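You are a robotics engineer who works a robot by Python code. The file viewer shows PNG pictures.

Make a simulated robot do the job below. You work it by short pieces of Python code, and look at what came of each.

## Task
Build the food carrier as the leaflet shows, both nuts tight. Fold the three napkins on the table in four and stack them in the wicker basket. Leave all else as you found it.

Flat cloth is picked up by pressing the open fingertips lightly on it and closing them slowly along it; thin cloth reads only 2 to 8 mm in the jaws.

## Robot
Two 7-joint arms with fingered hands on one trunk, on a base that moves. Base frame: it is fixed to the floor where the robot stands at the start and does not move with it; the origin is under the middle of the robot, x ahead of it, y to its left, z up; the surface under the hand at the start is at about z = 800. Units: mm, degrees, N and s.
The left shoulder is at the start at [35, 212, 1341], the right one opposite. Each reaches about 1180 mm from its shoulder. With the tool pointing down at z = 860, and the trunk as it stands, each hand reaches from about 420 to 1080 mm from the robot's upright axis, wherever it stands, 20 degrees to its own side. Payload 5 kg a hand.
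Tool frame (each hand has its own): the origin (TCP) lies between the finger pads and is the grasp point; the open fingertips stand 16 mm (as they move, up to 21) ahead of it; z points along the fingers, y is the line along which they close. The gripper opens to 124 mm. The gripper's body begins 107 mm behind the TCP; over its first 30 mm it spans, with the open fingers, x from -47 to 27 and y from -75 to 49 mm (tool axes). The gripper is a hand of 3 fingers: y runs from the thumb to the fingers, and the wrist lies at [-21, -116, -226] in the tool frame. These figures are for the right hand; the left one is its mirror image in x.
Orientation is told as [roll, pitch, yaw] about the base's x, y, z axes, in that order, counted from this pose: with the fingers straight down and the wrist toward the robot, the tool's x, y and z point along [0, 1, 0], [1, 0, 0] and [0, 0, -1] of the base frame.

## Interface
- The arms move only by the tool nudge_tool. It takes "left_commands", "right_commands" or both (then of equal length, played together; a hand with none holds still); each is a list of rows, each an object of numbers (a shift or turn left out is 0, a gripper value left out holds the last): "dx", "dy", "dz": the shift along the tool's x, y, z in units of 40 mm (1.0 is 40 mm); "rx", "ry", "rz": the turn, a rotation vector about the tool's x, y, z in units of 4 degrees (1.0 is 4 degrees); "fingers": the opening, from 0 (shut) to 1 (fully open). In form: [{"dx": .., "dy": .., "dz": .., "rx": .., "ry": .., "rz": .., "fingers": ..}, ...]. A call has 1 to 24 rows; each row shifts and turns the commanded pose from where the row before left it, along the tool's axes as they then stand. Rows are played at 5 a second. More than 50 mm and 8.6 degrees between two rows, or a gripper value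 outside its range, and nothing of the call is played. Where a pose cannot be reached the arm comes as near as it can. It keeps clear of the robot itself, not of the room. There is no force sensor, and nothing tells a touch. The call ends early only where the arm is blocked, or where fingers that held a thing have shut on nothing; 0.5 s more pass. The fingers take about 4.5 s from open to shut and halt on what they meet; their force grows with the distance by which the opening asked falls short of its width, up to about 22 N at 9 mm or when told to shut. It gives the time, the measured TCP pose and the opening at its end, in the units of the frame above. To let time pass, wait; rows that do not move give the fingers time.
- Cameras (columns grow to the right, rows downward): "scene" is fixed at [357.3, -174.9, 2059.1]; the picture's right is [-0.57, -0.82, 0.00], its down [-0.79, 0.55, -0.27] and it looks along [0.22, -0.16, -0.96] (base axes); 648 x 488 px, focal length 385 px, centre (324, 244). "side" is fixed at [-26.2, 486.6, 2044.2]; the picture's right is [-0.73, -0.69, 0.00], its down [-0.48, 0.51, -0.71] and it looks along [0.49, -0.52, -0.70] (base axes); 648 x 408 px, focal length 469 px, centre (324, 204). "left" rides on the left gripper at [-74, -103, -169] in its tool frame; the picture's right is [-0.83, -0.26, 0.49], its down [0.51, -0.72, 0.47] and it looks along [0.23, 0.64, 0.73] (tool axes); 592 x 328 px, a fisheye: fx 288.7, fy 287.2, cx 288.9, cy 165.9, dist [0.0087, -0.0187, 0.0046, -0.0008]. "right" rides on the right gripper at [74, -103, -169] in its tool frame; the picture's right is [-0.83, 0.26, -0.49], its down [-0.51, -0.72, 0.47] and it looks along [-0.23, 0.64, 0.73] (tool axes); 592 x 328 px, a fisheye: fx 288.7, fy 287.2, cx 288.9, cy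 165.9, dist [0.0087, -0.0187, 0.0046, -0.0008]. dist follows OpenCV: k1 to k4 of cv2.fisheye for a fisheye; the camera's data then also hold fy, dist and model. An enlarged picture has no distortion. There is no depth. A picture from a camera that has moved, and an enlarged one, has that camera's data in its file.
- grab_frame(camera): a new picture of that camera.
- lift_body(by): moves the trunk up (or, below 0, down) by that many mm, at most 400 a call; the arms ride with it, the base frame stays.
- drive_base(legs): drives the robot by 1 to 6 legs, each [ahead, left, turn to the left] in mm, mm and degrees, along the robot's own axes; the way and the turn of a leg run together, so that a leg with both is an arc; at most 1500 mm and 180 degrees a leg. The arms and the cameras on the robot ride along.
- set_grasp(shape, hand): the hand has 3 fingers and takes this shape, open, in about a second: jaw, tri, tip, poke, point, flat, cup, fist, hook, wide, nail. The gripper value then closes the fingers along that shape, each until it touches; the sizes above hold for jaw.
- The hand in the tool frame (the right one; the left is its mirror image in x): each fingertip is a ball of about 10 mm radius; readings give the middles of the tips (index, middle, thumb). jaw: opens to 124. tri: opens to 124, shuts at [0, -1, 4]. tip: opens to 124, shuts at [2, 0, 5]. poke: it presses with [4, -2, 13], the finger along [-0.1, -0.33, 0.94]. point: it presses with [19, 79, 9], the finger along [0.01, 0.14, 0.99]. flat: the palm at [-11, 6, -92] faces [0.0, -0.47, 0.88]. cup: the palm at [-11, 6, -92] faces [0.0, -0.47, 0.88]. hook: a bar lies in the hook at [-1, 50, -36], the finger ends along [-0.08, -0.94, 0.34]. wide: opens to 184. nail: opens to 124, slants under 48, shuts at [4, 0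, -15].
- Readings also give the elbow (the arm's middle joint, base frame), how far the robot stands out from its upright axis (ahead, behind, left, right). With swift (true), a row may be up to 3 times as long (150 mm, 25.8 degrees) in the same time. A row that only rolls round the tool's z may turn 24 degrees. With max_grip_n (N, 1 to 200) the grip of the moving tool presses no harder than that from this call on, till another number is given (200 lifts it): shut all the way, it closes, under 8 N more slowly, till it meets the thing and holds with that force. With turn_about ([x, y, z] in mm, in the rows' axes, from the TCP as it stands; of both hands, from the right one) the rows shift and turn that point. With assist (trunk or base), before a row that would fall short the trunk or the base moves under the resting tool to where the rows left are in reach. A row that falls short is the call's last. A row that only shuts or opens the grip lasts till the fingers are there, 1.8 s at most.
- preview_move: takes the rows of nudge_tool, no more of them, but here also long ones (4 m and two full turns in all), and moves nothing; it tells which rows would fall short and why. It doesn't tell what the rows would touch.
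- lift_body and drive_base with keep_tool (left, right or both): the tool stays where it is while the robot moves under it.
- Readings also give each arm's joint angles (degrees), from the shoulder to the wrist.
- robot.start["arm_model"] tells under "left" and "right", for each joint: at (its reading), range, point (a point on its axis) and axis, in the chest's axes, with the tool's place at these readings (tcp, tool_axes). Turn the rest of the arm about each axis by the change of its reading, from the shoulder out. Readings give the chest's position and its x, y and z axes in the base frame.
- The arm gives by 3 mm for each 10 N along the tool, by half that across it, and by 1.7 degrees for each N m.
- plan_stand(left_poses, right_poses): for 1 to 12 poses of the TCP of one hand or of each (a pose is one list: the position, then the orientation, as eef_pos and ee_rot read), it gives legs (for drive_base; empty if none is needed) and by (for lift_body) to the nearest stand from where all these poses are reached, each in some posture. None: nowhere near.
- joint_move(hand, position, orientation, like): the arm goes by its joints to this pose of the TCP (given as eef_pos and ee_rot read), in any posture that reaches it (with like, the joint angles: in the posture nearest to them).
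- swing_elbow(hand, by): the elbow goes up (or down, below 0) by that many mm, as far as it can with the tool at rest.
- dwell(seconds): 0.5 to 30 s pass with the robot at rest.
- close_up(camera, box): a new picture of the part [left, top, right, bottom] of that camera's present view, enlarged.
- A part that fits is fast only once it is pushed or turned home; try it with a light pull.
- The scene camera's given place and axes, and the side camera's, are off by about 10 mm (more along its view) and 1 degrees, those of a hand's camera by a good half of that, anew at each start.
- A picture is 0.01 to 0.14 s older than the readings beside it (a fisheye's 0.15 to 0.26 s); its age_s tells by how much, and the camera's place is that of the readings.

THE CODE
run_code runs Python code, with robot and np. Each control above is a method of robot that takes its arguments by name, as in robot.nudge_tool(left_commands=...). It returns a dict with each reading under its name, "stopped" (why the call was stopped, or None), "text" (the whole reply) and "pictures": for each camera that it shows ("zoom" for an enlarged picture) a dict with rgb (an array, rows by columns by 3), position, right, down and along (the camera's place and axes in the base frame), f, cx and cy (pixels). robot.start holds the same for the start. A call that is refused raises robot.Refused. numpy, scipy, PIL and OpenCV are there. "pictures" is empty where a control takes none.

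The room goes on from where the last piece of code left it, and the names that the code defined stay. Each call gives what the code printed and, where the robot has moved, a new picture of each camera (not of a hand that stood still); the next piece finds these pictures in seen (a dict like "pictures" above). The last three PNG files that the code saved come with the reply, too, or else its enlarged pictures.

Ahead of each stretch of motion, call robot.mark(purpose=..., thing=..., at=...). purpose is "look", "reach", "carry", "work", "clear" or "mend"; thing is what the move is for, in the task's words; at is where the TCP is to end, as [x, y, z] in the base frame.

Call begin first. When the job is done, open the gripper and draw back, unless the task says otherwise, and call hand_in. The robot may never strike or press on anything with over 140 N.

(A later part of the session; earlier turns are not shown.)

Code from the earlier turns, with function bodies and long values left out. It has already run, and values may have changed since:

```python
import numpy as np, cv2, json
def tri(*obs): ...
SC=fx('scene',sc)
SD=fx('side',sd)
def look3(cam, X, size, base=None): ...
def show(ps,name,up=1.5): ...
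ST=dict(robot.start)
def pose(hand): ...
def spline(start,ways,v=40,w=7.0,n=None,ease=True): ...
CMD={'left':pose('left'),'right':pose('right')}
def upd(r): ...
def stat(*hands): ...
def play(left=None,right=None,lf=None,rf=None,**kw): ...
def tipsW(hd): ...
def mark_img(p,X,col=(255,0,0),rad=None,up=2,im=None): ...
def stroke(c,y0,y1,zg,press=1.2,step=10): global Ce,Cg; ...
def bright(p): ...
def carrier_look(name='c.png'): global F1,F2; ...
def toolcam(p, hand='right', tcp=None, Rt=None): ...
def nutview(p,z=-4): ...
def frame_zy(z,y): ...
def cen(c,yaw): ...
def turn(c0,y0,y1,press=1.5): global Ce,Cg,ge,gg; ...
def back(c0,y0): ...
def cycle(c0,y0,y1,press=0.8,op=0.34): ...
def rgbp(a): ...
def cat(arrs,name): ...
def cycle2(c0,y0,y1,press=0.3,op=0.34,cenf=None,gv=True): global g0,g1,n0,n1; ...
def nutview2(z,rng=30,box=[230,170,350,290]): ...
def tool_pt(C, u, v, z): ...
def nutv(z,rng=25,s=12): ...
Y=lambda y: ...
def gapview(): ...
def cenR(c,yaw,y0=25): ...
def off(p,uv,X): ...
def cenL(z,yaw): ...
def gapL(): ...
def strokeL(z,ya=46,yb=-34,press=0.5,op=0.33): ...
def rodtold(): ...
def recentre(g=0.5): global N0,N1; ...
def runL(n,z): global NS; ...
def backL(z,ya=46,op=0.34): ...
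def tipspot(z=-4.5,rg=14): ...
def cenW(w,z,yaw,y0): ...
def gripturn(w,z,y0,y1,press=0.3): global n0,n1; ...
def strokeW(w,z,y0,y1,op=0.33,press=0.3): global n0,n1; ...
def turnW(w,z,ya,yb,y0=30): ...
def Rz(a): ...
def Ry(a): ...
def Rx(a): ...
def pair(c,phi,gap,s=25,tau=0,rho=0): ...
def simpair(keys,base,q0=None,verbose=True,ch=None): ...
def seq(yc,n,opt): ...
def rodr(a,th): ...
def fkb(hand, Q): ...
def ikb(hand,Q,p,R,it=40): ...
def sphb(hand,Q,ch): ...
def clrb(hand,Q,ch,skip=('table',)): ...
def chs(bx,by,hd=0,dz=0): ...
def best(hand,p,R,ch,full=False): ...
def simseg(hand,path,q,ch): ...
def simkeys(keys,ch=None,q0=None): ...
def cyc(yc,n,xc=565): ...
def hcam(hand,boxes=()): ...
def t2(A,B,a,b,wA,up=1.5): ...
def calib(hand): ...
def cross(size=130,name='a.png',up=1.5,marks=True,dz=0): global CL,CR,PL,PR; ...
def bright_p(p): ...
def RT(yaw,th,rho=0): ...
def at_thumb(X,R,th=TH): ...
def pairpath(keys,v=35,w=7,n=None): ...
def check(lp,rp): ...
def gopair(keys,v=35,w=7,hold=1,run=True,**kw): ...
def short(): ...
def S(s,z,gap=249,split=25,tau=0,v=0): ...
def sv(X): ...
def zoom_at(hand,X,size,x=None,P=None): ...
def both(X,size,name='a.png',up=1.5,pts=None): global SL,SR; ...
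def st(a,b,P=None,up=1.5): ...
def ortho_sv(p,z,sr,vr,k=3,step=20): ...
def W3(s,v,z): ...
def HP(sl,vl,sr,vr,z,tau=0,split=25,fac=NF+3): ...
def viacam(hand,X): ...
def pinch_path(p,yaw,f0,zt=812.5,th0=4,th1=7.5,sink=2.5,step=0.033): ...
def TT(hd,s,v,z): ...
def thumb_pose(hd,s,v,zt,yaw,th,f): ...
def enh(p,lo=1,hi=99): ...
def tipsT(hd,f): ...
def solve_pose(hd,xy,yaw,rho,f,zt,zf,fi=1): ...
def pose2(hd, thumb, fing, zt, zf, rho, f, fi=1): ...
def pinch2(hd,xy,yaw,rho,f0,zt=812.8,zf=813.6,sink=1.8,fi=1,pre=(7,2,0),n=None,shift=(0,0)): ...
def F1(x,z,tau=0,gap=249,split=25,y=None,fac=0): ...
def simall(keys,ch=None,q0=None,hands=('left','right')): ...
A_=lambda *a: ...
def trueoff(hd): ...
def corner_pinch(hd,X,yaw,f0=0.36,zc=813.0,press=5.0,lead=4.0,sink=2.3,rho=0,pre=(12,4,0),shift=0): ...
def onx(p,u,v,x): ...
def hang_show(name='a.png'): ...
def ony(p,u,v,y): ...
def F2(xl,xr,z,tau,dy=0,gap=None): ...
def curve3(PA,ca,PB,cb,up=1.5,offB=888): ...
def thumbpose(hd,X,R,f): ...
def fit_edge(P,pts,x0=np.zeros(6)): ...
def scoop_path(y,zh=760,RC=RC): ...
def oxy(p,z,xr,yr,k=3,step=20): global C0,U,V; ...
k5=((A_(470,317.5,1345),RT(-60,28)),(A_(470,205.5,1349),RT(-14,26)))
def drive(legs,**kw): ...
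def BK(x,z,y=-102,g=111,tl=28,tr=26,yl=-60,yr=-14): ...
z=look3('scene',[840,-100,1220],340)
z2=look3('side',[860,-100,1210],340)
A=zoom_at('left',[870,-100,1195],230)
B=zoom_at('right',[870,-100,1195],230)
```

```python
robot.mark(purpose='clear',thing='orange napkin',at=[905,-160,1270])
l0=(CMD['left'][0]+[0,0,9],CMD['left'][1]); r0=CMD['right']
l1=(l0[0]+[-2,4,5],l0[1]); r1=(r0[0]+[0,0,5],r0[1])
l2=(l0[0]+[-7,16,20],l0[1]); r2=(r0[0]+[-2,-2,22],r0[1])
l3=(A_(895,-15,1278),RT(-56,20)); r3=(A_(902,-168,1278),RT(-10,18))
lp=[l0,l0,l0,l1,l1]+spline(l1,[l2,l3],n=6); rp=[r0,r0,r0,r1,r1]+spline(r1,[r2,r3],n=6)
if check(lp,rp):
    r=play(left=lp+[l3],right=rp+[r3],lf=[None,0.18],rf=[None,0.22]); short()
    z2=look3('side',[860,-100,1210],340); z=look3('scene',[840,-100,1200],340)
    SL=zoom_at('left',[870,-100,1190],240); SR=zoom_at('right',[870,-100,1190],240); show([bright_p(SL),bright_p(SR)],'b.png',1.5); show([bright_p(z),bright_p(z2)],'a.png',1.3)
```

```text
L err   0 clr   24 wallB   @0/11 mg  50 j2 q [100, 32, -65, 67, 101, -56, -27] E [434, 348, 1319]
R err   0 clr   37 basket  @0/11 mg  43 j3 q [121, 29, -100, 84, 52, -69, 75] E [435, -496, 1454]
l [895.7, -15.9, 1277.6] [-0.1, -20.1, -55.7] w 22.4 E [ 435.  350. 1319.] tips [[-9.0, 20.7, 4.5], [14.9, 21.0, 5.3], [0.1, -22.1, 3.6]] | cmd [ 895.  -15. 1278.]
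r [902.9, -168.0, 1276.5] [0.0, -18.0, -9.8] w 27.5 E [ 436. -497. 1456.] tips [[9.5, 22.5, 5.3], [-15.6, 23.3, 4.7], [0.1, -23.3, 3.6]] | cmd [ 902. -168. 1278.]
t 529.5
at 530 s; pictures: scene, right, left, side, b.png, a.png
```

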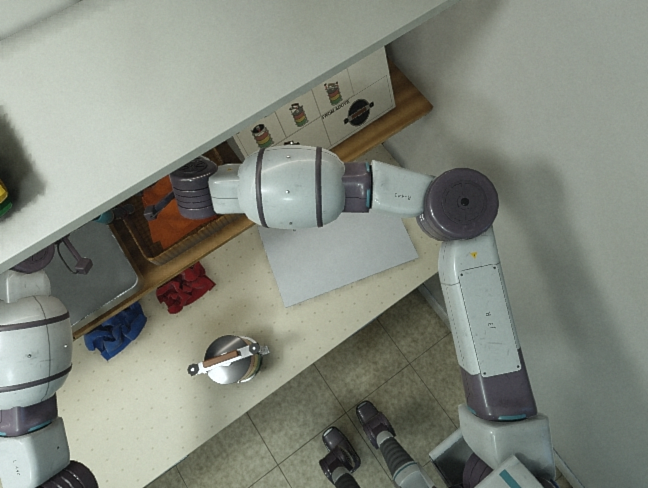

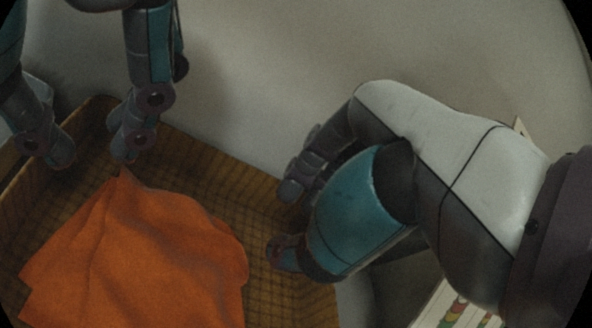

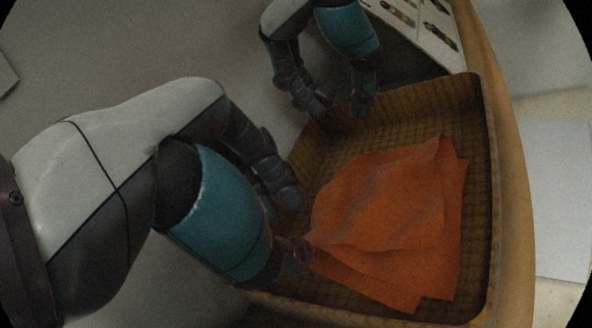

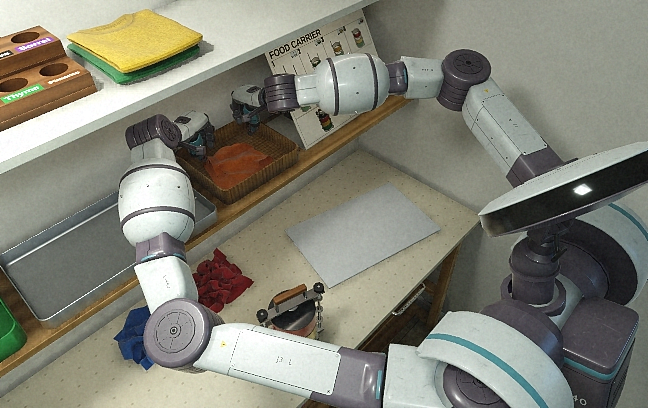

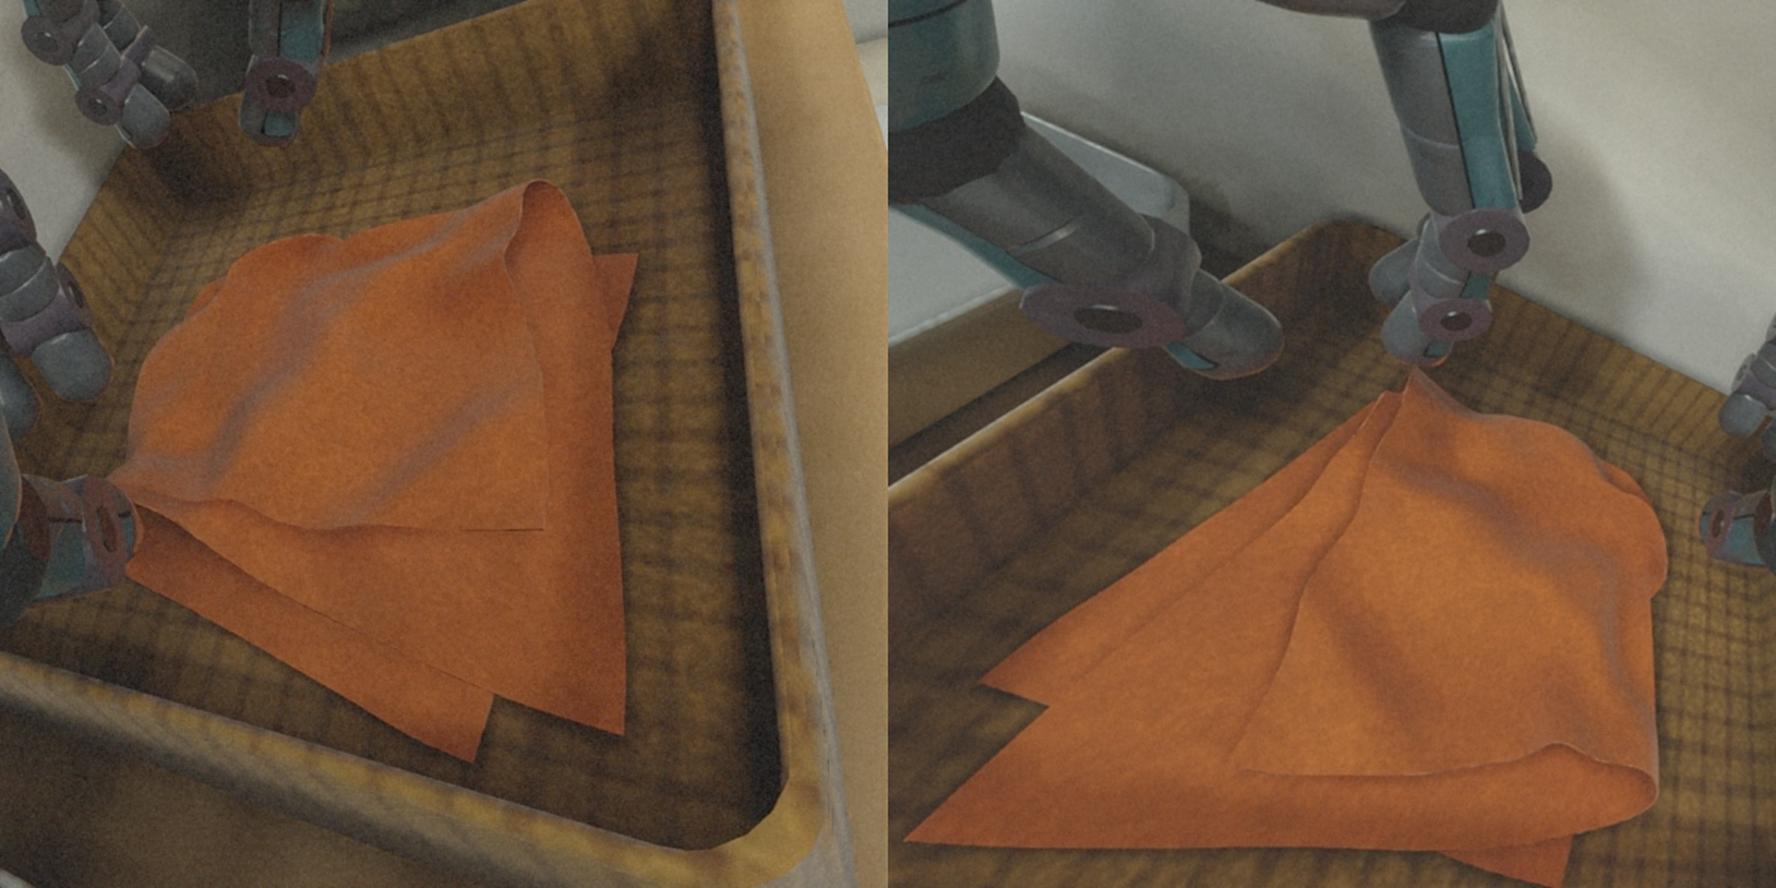

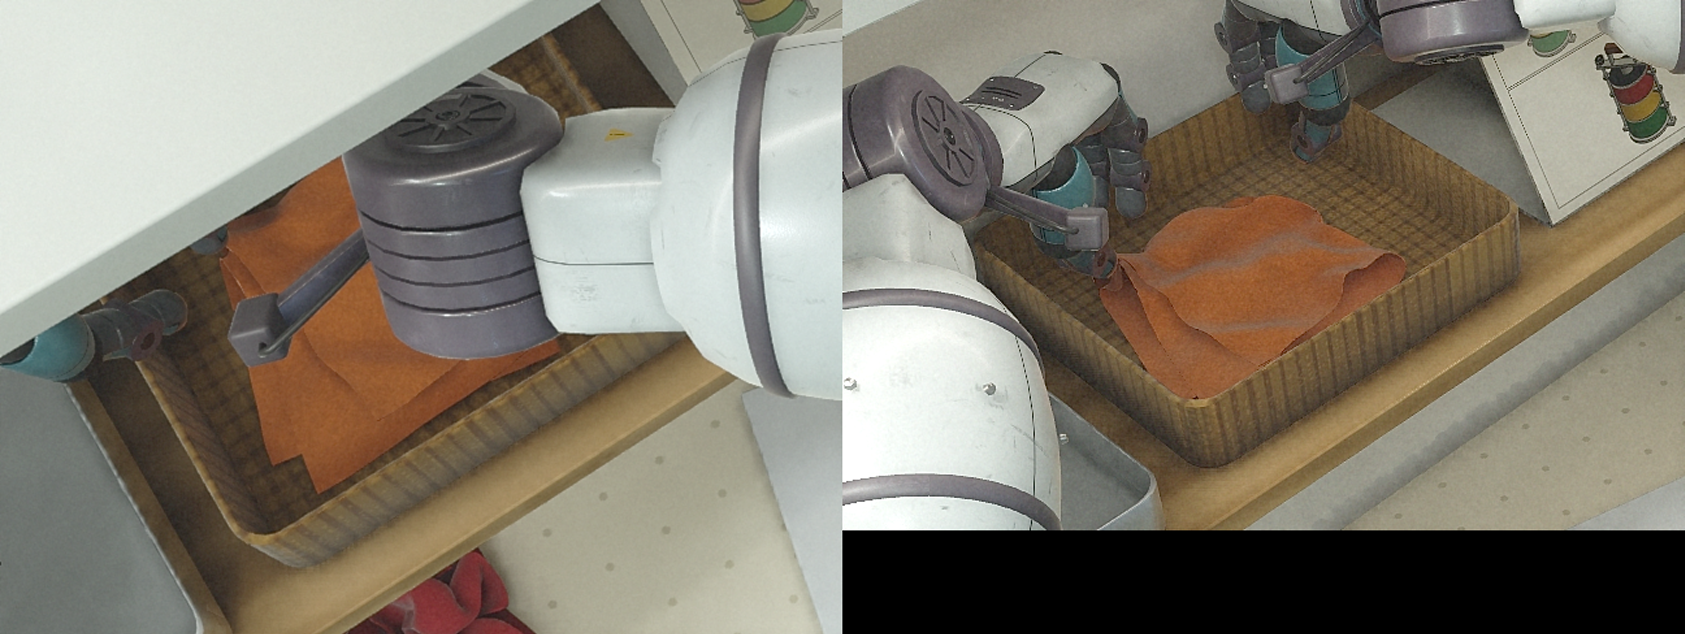

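```python
P=[st(a,b) for a,b in [((474,762),(981,683)),((624,736),(905,840)),((547,528),(1230,768)),((638,254),(1562,893)),((493,694),(1049,707)),((540,181),(1650,780))]]
print(tri((SC,0,0),(SD,0,0))[0][:0])
for hd,c,o in (('left',SR,888),('right',SL,0)): print(hd,tipsW(hd).round(1).tolist())
show([mark_img(bright_p(SL),np.r_[tipsW('right'),tipsW('left')],rad=9,up=1.5),mark_img(bright_p(SR),np.r_[tipsW('right'),tipsW('left')],rad=9,up=1.5)],'b.png',1)
cat([oxy(SL,1190,(750,980),(-220,10),k=3.5),oxy(SR,1190,(750,980),(-220,10),k=3.5)],'a.png')
```

```text
[ 820.4    8.  1188.2] sv [ 459.5 -457.6 1188.2] [5.1, 5.1]
[ 791.6   -3.9 1190.4] sv [ 434.8 -476.6 1190.4] [5.4, 5.4]
[ 807.5  -50.2 1193.4] sv [ 462.1 -517.2 1193.4] [5.2, 5.2]
[ 786.6 -146.3 1194. ] sv [ 466.8 -615.5 1194. ] [4.4, 4.4]
[ 817.    -7.3 1190. ] sv [ 460.2 -473.3 1190. ] [4.9, 4.9]
[ 809.  -160.4 1218.8] sv [ 492.1 -623.3 1218.8] [5.1, 5.1]
[]
left [[900.1, -38.3, 1280.5], [920.1, -25.3, 1279.8], [884.8, 0.3, 1266.6]]
right [[927.2, -162.6, 1278.4], [923.5, -187.4, 1279.2], [882.2, -164.3, 1265.9]]
at 530 s; pictures: b.png, a.png
```

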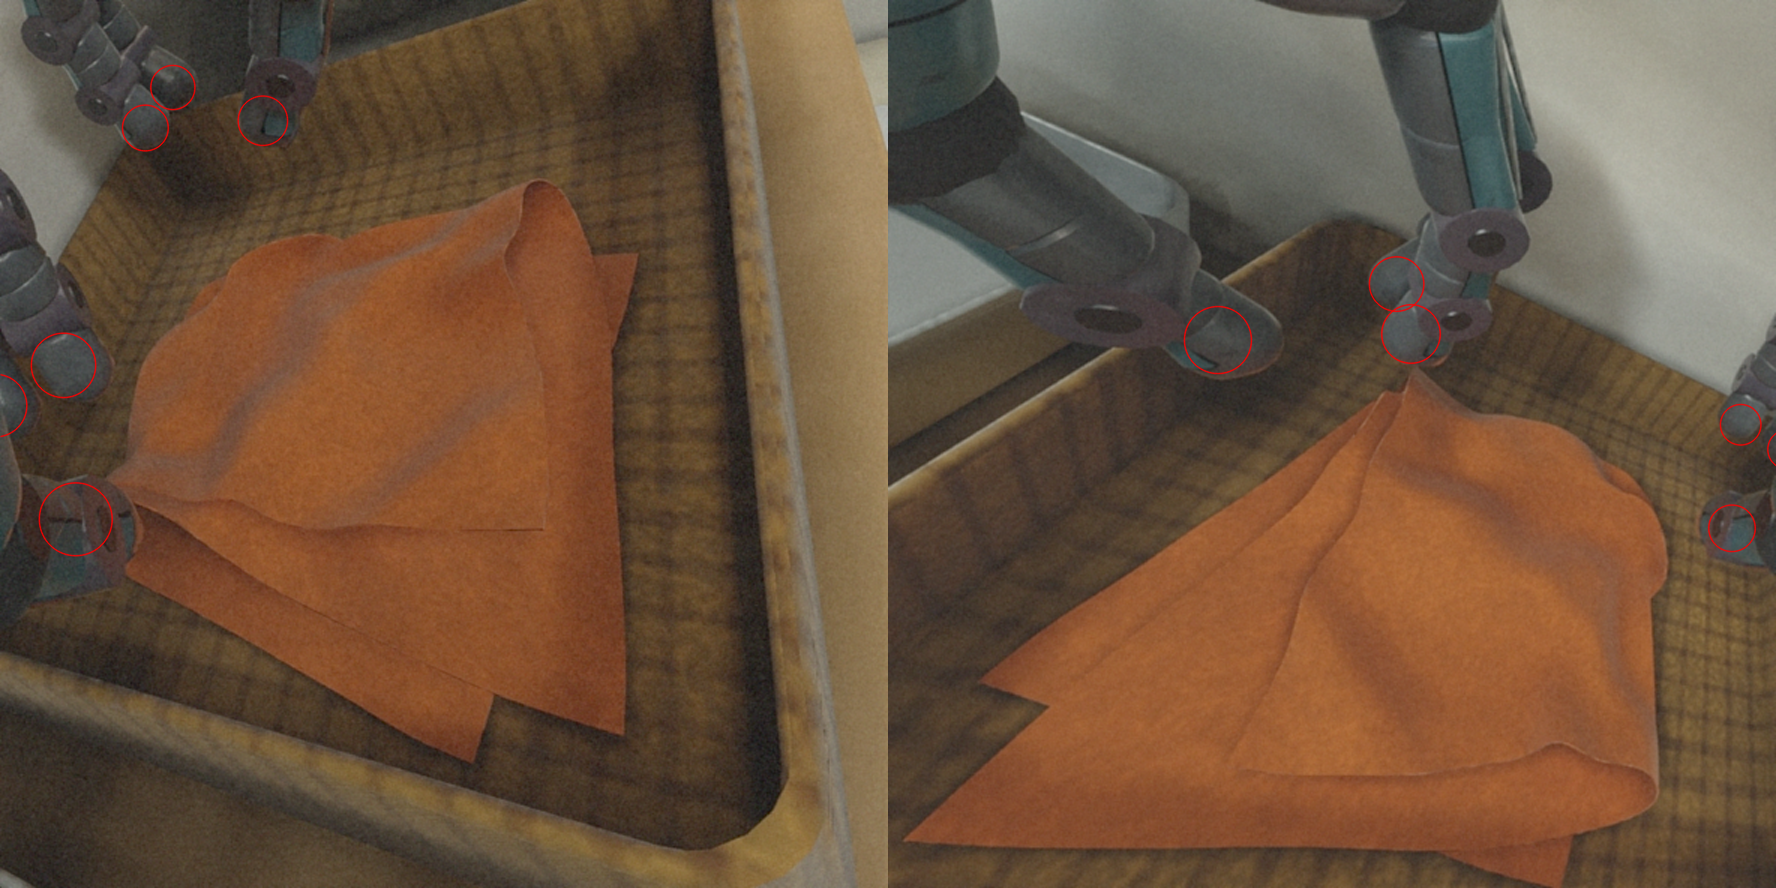

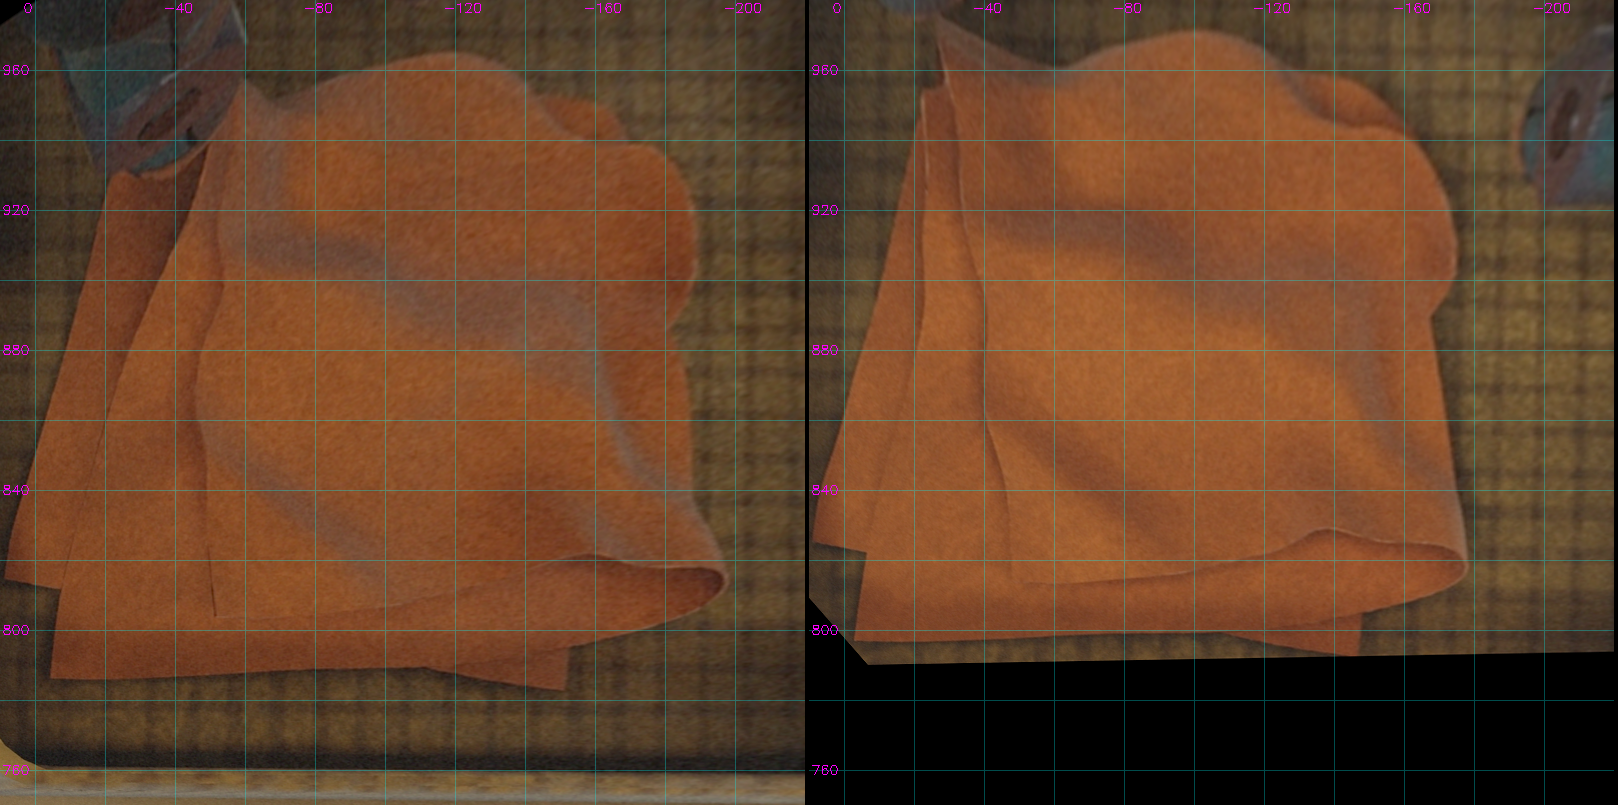

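```python
Rs=RT(-4,5)
r1=(A_(850,-92,1245),RT(-6,8)); r2=(A_(840,-78,1204.5),Rs); r3=(A_(832,-38,1204.5),Rs); r4=(A_(822,-60,1280),RT(-4,12))
a=spline(CMD['right'],[r1,r2],v=22); b=spline(r2,[r3],v=8); c=spline(r3,[(r3[0]+[0,0,25],Rs),r4],v=24)
rp=[CMD['right']]+a+[r2]+b+c
l1=(A_(800,110,1315),RT(-45,24)); l2=(A_(690,200,1320),RT(-30,22)); lp=spline(CMD['left'],[l1,l2],v=45)
robot.mark(purpose='work',thing='orange napkin',at=r3[0].tolist())
if check(lp,rp):
    n=1+len(a)+1+len(b)
    r=play(left=lp,right=rp[:n],rf=0.04); short()
    r=play(right=c+[r4]); short()
    z2=look3('side',[860,-100,1210],340); SR=zoom_at('right',[860,-80,1190],240); SL=zoom_at('left',[860,-80,1190],240); show([bright_p(SR),bright_p(SL),bright_p(z2)],'b.png',1.0)
    cat([oxy(SR,1190,(750,980),(-220,30),k=3.2),oxy(z2,1190,(750,980),(-220,30),k=3.2)],'a.png')
```

```text
L err   0 clr   57 upshelf @3/8 mg  31 j4 q [101, 71, -66, 112, 83, -51, 14] E [200, 566, 1340]
R err   0 clr   48 basket  @11/22 mg  40 j6 q [123, 24, -98, 90, 59, -74, 77] E [447, -458, 1474]
l [690.4, 199.6, 1319.7] [0.2, -21.8, -30.2] w 22.4 E [ 202.  565. 1338.] tips [[-9.0, 20.7, 4.5], [14.9, 21.0, 5.3], [0.1, -22.1, 3.6]] | cmd [ 690.  200. 1320.]
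r [832.9, -39.1, 1209.2] [0.0, -5.2, -3.8] w 3.4 E [ 465. -429. 1437.] tips [[8.7, 12.0, 5.7], [-16.8, 12.2, 4.8], [1.0, -12.7, 3.5]] | cmd [ 832.   -38.  1204.5]
t 534.1
l [691.4, 200.0, 1319.6] [0.2, -21.8, -30.2] w 22.4 E [ 202.  565. 1338.] tips [[-9.0, 20.7, 4.5], [14.9, 21.0, 5.3], [0.1, -22.1, 3.6]] | cmd [ 690.  200. 1320.]
r [823.6, -60.0, 1279.7] [0.2, -12.2, -3.9] w 4.4 E [ 447. -459. 1472.] tips [[8.7, 12.0, 5.7], [-16.3, 12.6, 5.3], [-0.3, -13.5, 4.4]] | cmd [ 822.  -60. 1280.]
t 535.7
at 536 s; pictures: scene, right, left, side, b.png, a.png
```

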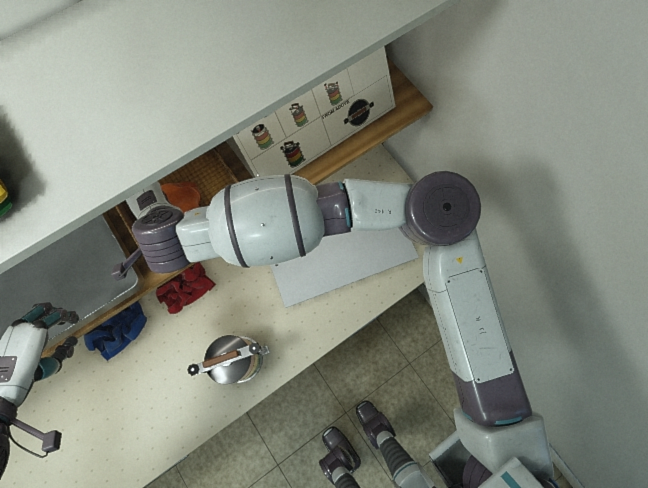

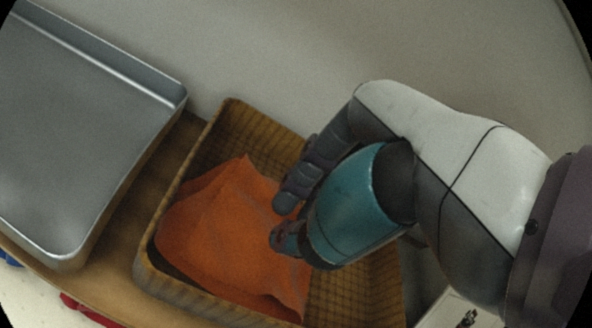

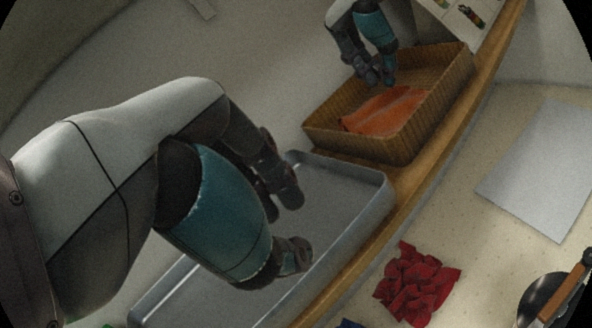

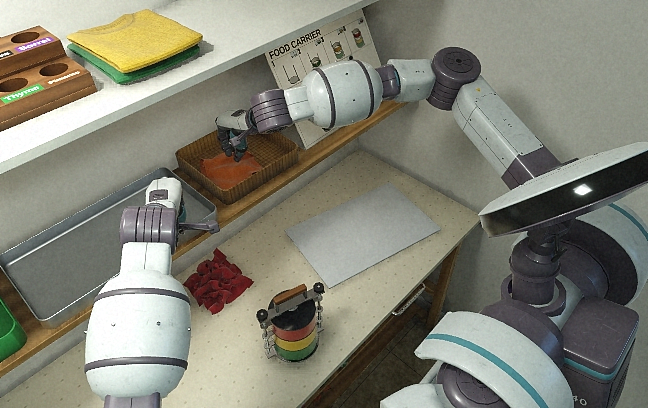

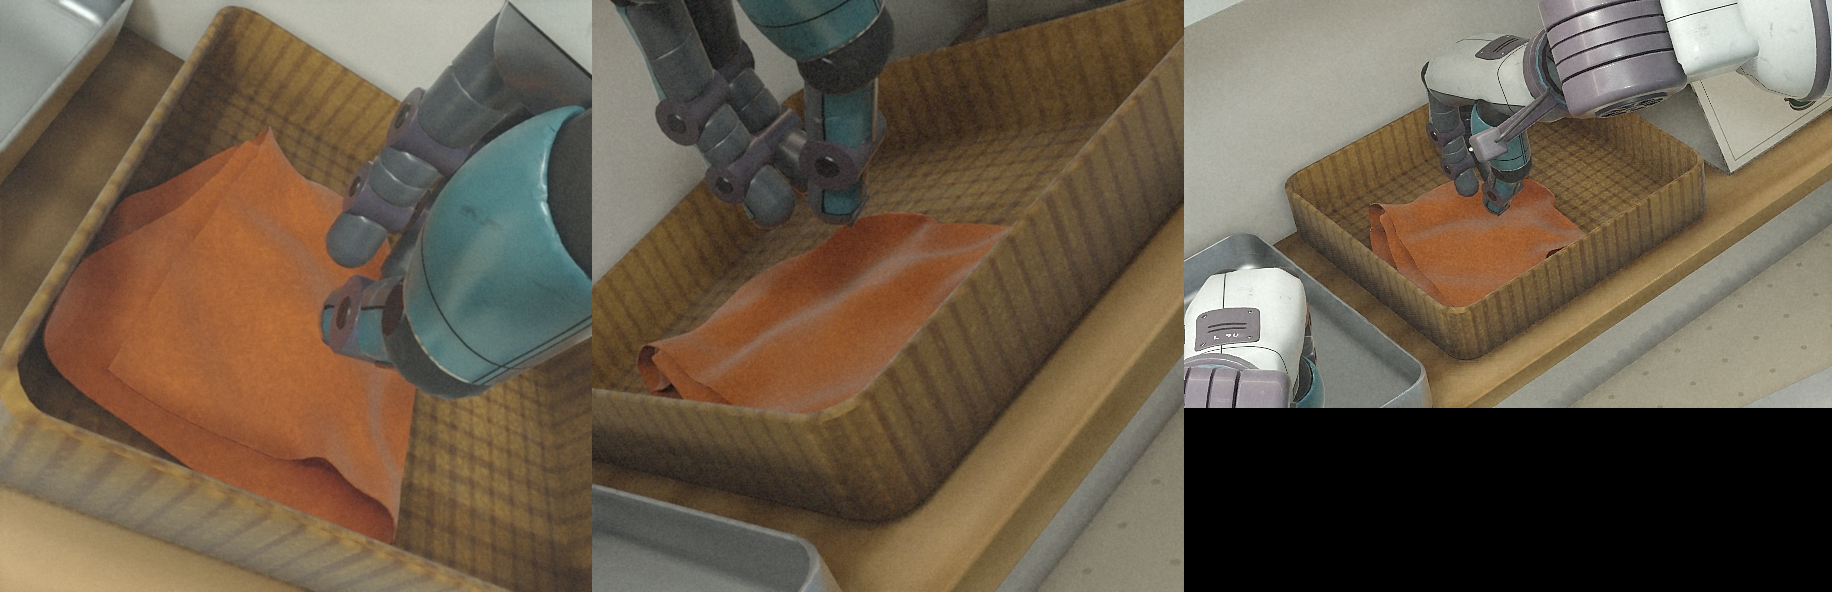

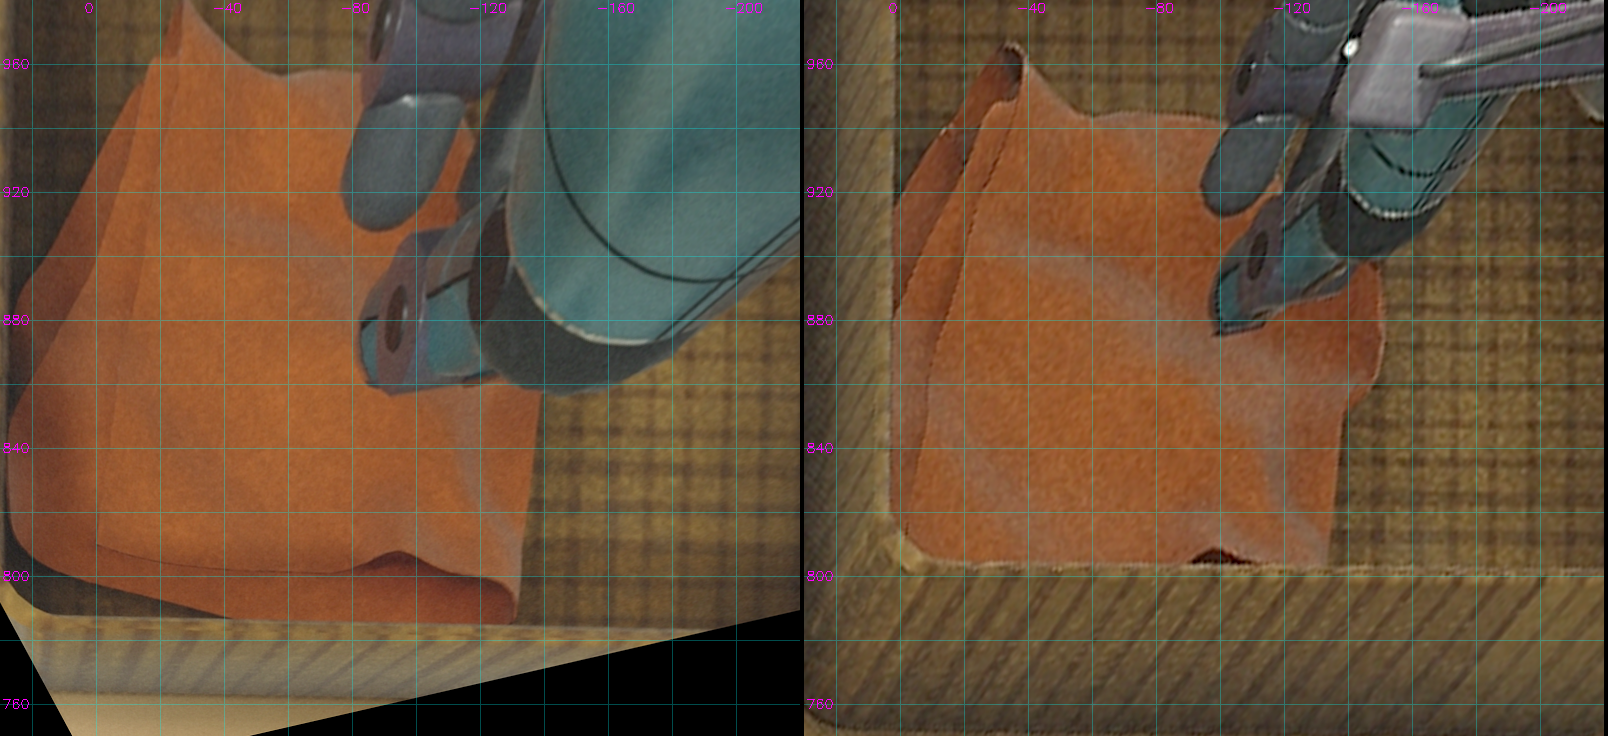

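```python
r2=(A_(846,-78,1207.3),Rs); r3=(A_(853,-128,1207.3),Rs); r4=(A_(838,-168,1262),RT(-4,8))
a=spline(CMD['right'],[(r2[0]+[0,0,22],Rs),r2],v=22); b=spline(r2,[r3],v=9); c=spline(r3,[(r3[0]+[0,0,32],Rs),r4],v=20)
rp=a+[r2]+b+c+[r4]
robot.mark(purpose='mend',thing='orange napkin',at=r3[0].tolist())
if check(None,rp):
    r=play(right=rp); short()
    z2=look3('side',[850,-100,1200],260); SR=zoom_at('right',[850,-100,1190],240); SL=zoom_at('left',[850,-100,1200],240); show([bright_p(SR),bright_p(SL),bright_p(z2)],'b.png',1.0)
    cat([oxy(SR,1190,(750,980),(-220,30),k=3.2),oxy(z2,1190,(750,980),(-220,30),k=3.2)],'a.png')
```

```text
R err   0 clr   51 basket  @11/20 mg  41 j6 q [122, 33, -98, 91, 63, -70, 68] E [419, -529, 1455]
l [691.1, 199.5, 1319.9] [0.2, -21.9, -30.2] w 22.4 E [ 203.  565. 1337.] tips [[-9.0, 20.7, 4.5], [14.9, 21.0, 5.3], [0.1, -22.1, 3.6]] | cmd [ 690.  200. 1320.]
r [838.2, -167.6, 1261.0] [0.1, -7.9, -3.8] w 4.8 E [ 419. -529. 1455.] tips [[8.7, 12.0, 5.7], [-16.3, 12.6, 5.3], [-0.3, -13.5, 4.4]] | cmd [ 838. -168. 1262.]
t 540.9
at 541 s; pictures: scene, right, side, b.png, a.png
```

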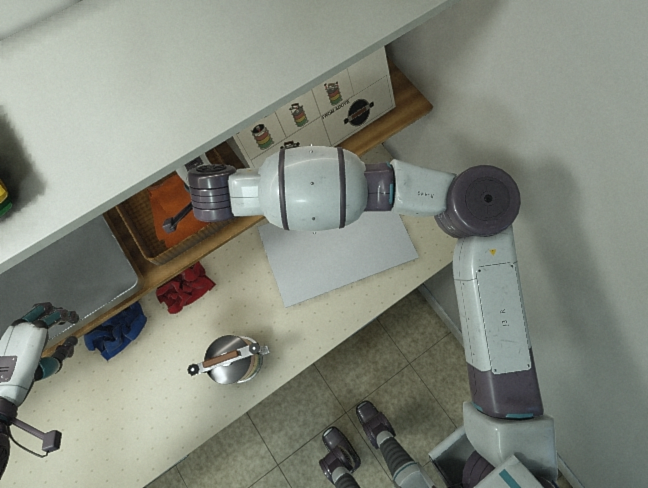

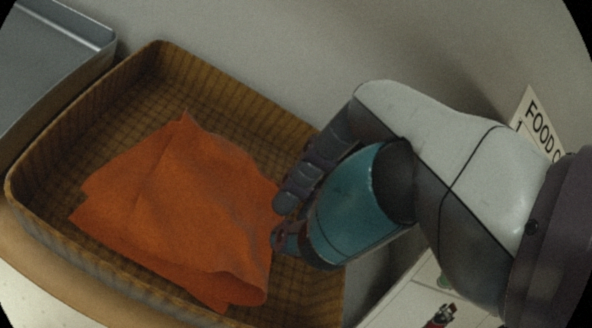

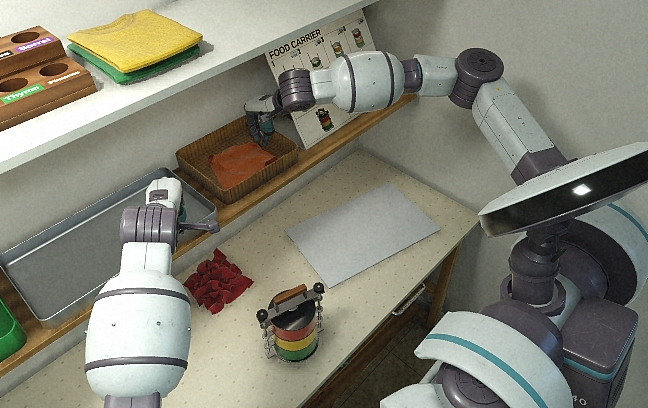

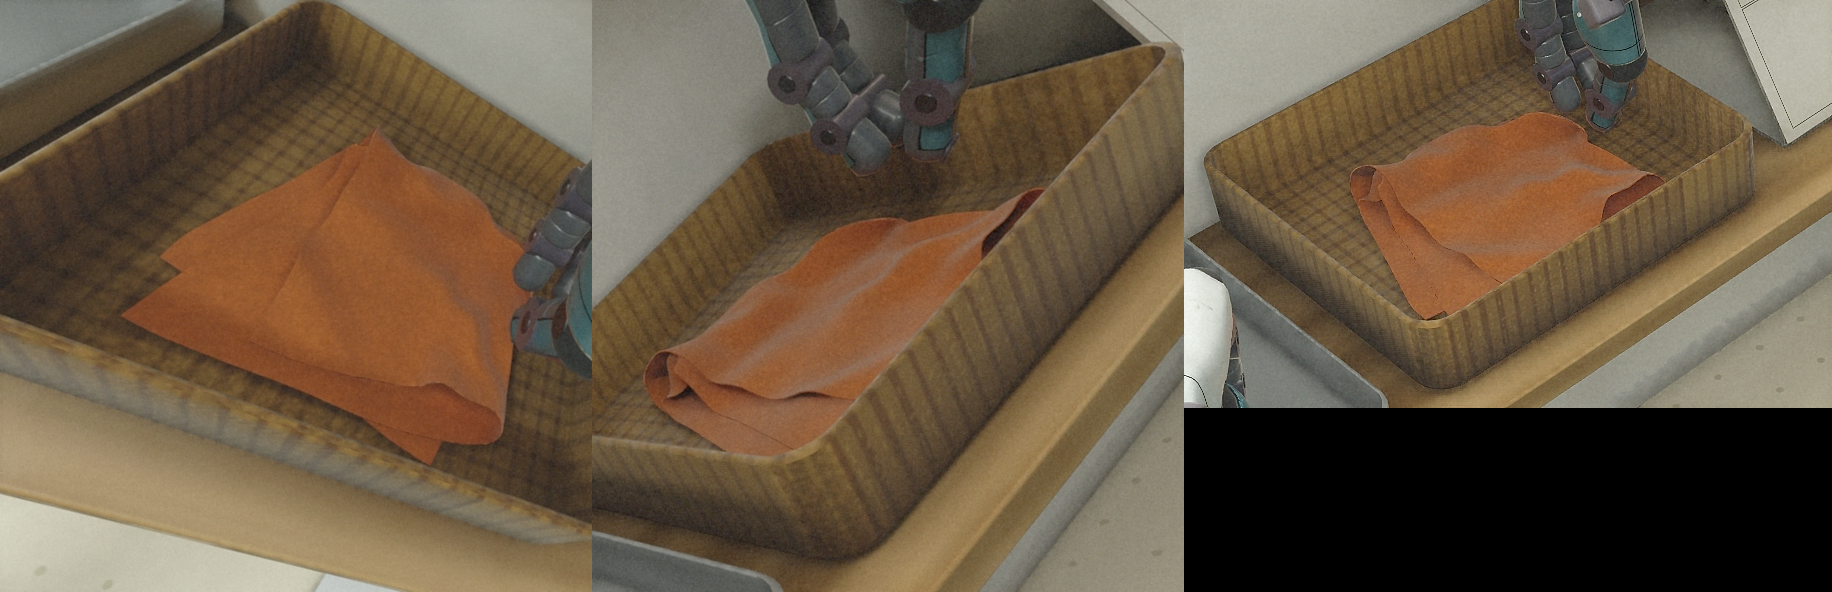

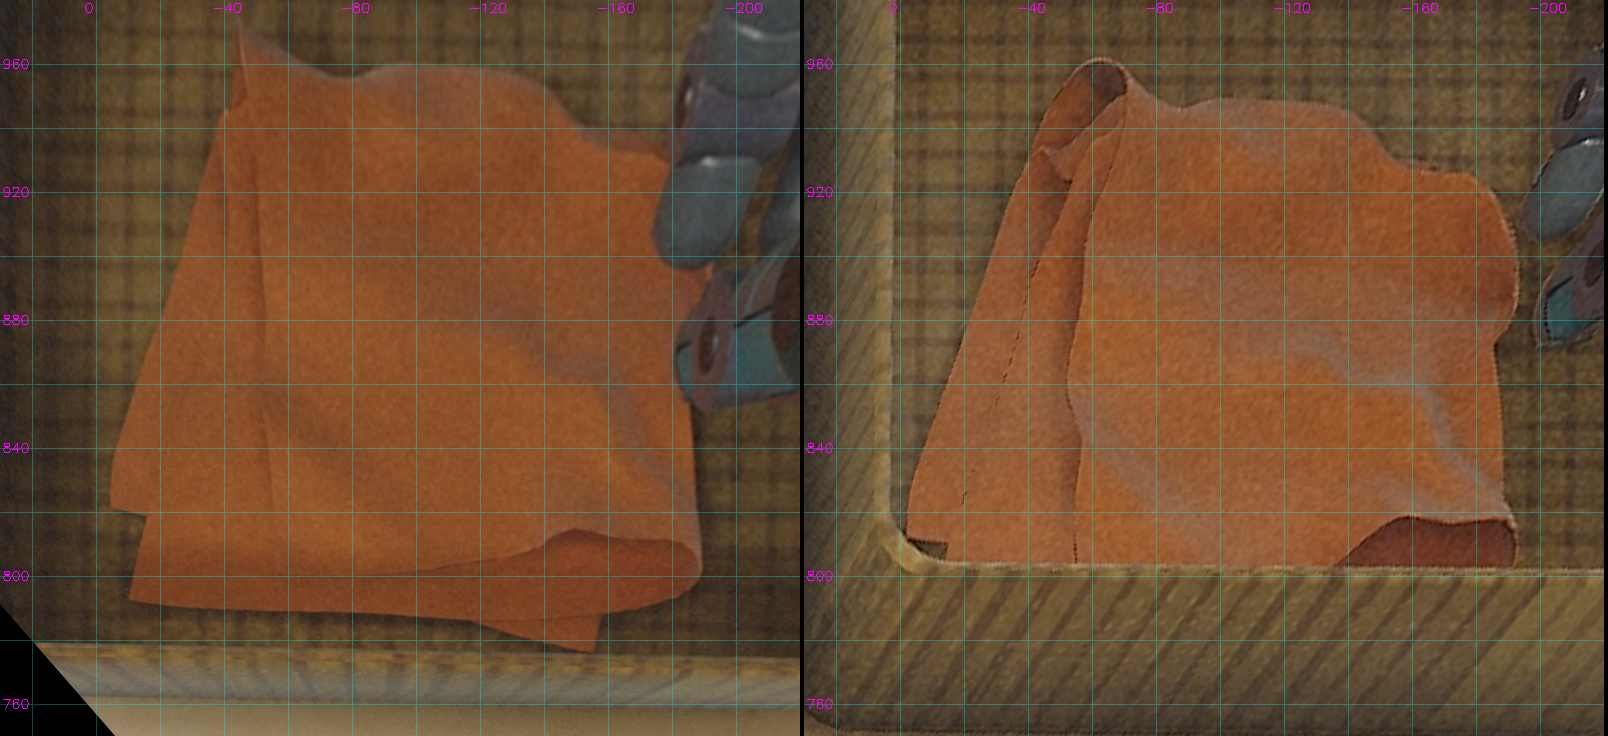

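```python
r2=(A_(834,-163,1217),Rs); r3=(A_(830,-115,1213),Rs); r4=(A_(826,-135,1265),RT(-4,10))
a=spline(CMD['right'],[r2],v=16); b=spline(r2,[r3],v=8); c=spline(r3,[(r3[0]+[0,0,30],Rs),r4],v=20)
rp=a+b+c+[r4]
robot.mark(purpose='work',thing='orange napkin',at=r3[0].tolist())
if check(None,rp):
    r=play(right=rp); short()
    z2=look3('side',[850,-100,1200],260); SR=zoom_at('right',[850,-100,1190],240); SL=zoom_at('left',[850,-100,1200],240); show([bright_p(SR),bright_p(SL),bright_p(z2)],'b.png',1.0)
    cat([oxy(enh(SR),1190,(750,980),(-220,30),k=3.2),oxy(z2,1190,(750,980),(-220,30),k=3.2)],'a.png')
```

```text
R err   0 clr   56 leaf2   @0/18 mg  42 j6 q [122, 31, -99, 93, 60, -72, 73] E [426, -514, 1461]
l [690.9, 199.7, 1319.5] [0.2, -21.8, -30.2] w 22.4 E [ 202.  565. 1338.] tips [[-9.0, 20.7, 4.5], [14.9, 21.0, 5.3], [0.1, -22.1, 3.6]] | cmd [ 690.  200. 1320.]
r [827.1, -134.5, 1264.0] [0.0, -10.1, -3.9] w 4.8 E [ 426. -514. 1460.] tips [[8.7, 12.0, 5.7], [-16.3, 12.6, 5.3], [-0.3, -13.5, 4.4]] | cmd [ 826. -135. 1265.]
t 545.1
at 545 s; pictures: scene, right, side, b.png, a.png
```

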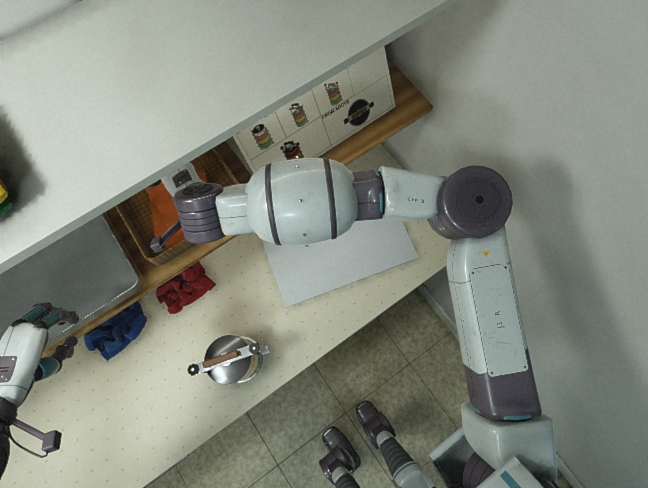

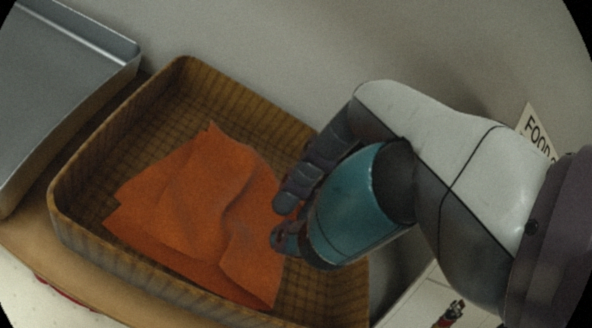

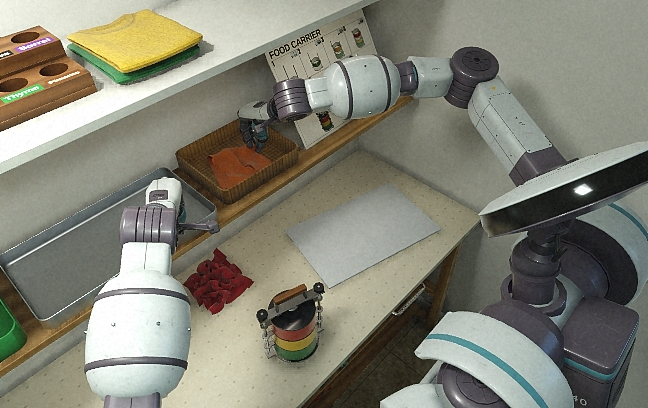

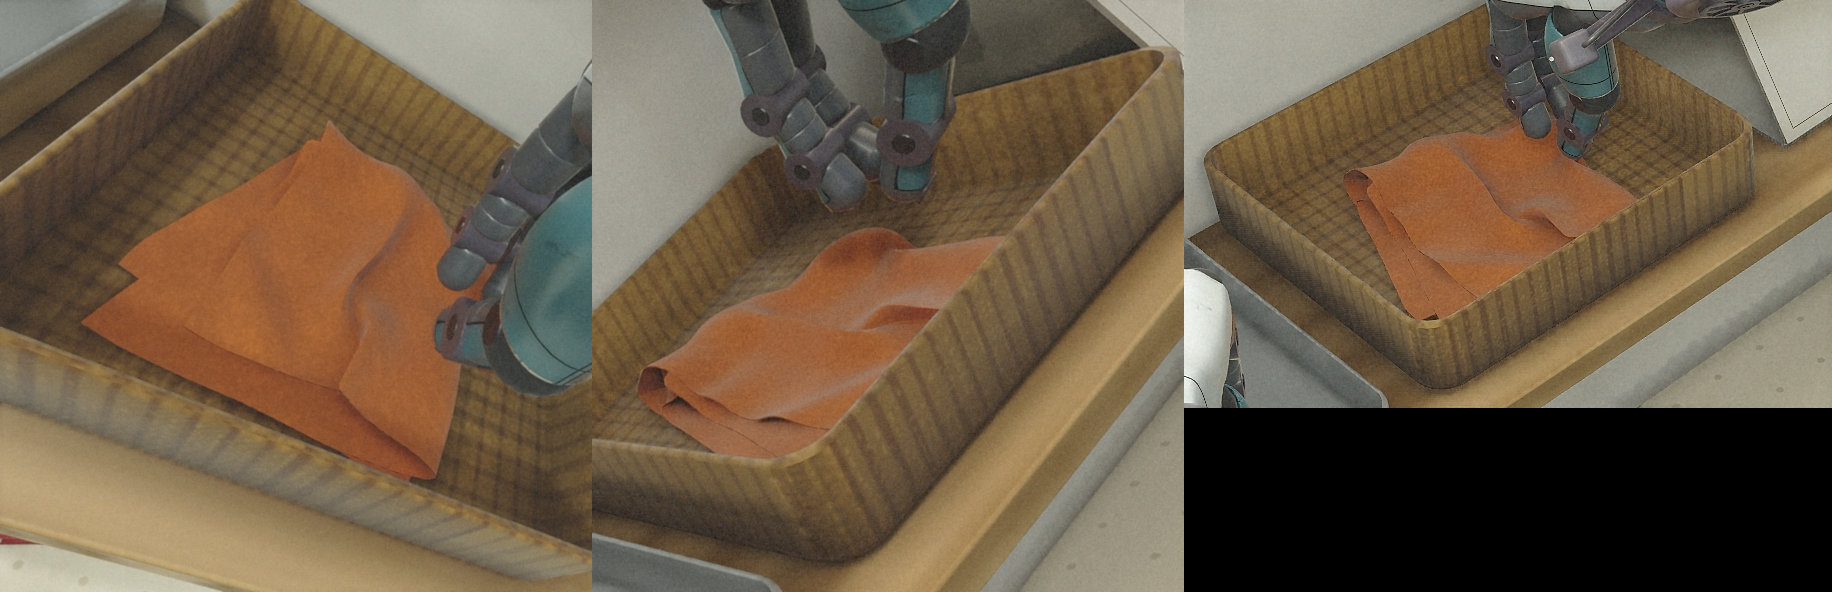

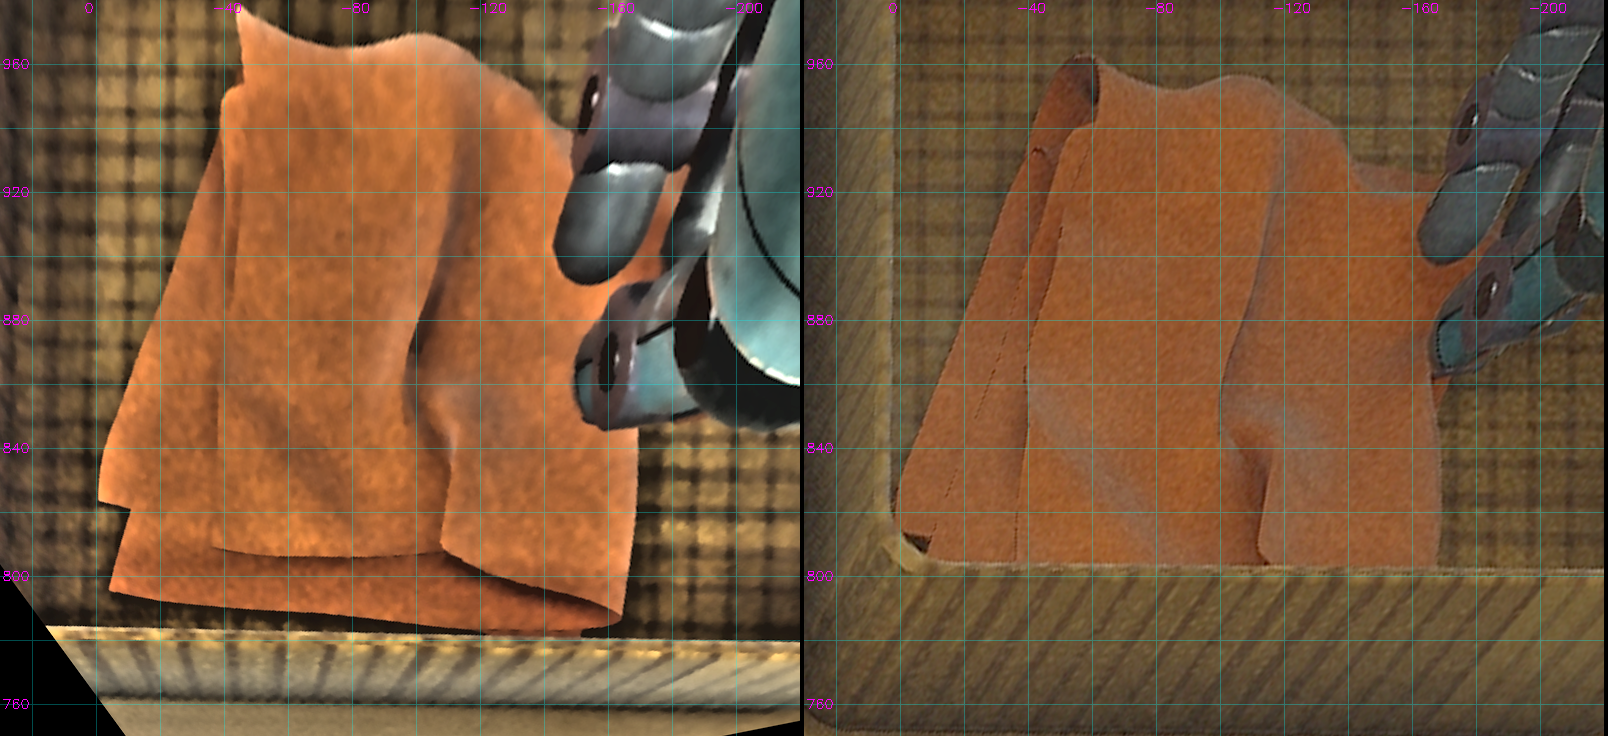

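```python
Zb=[look3('side',[840,310,810],300),look3('scene',[800,310,810],300)]; Zr=[look3('side',[840,70,810],300),look3('scene',[800,70,810],300)]
show([bright_p(z) for z in Zb],'a.png',1.4); show([bright_p(z) for z in Zr],'b.png',1.4)
cat([oxy(Zb[0],803,(700,980),(170,450),k=2.6),oxy(Zr[0],803,(700,980),(-70,210),k=2.6)],'c.png')
```

```text
at 545 s; pictures: a.png, b.png, c.png
```

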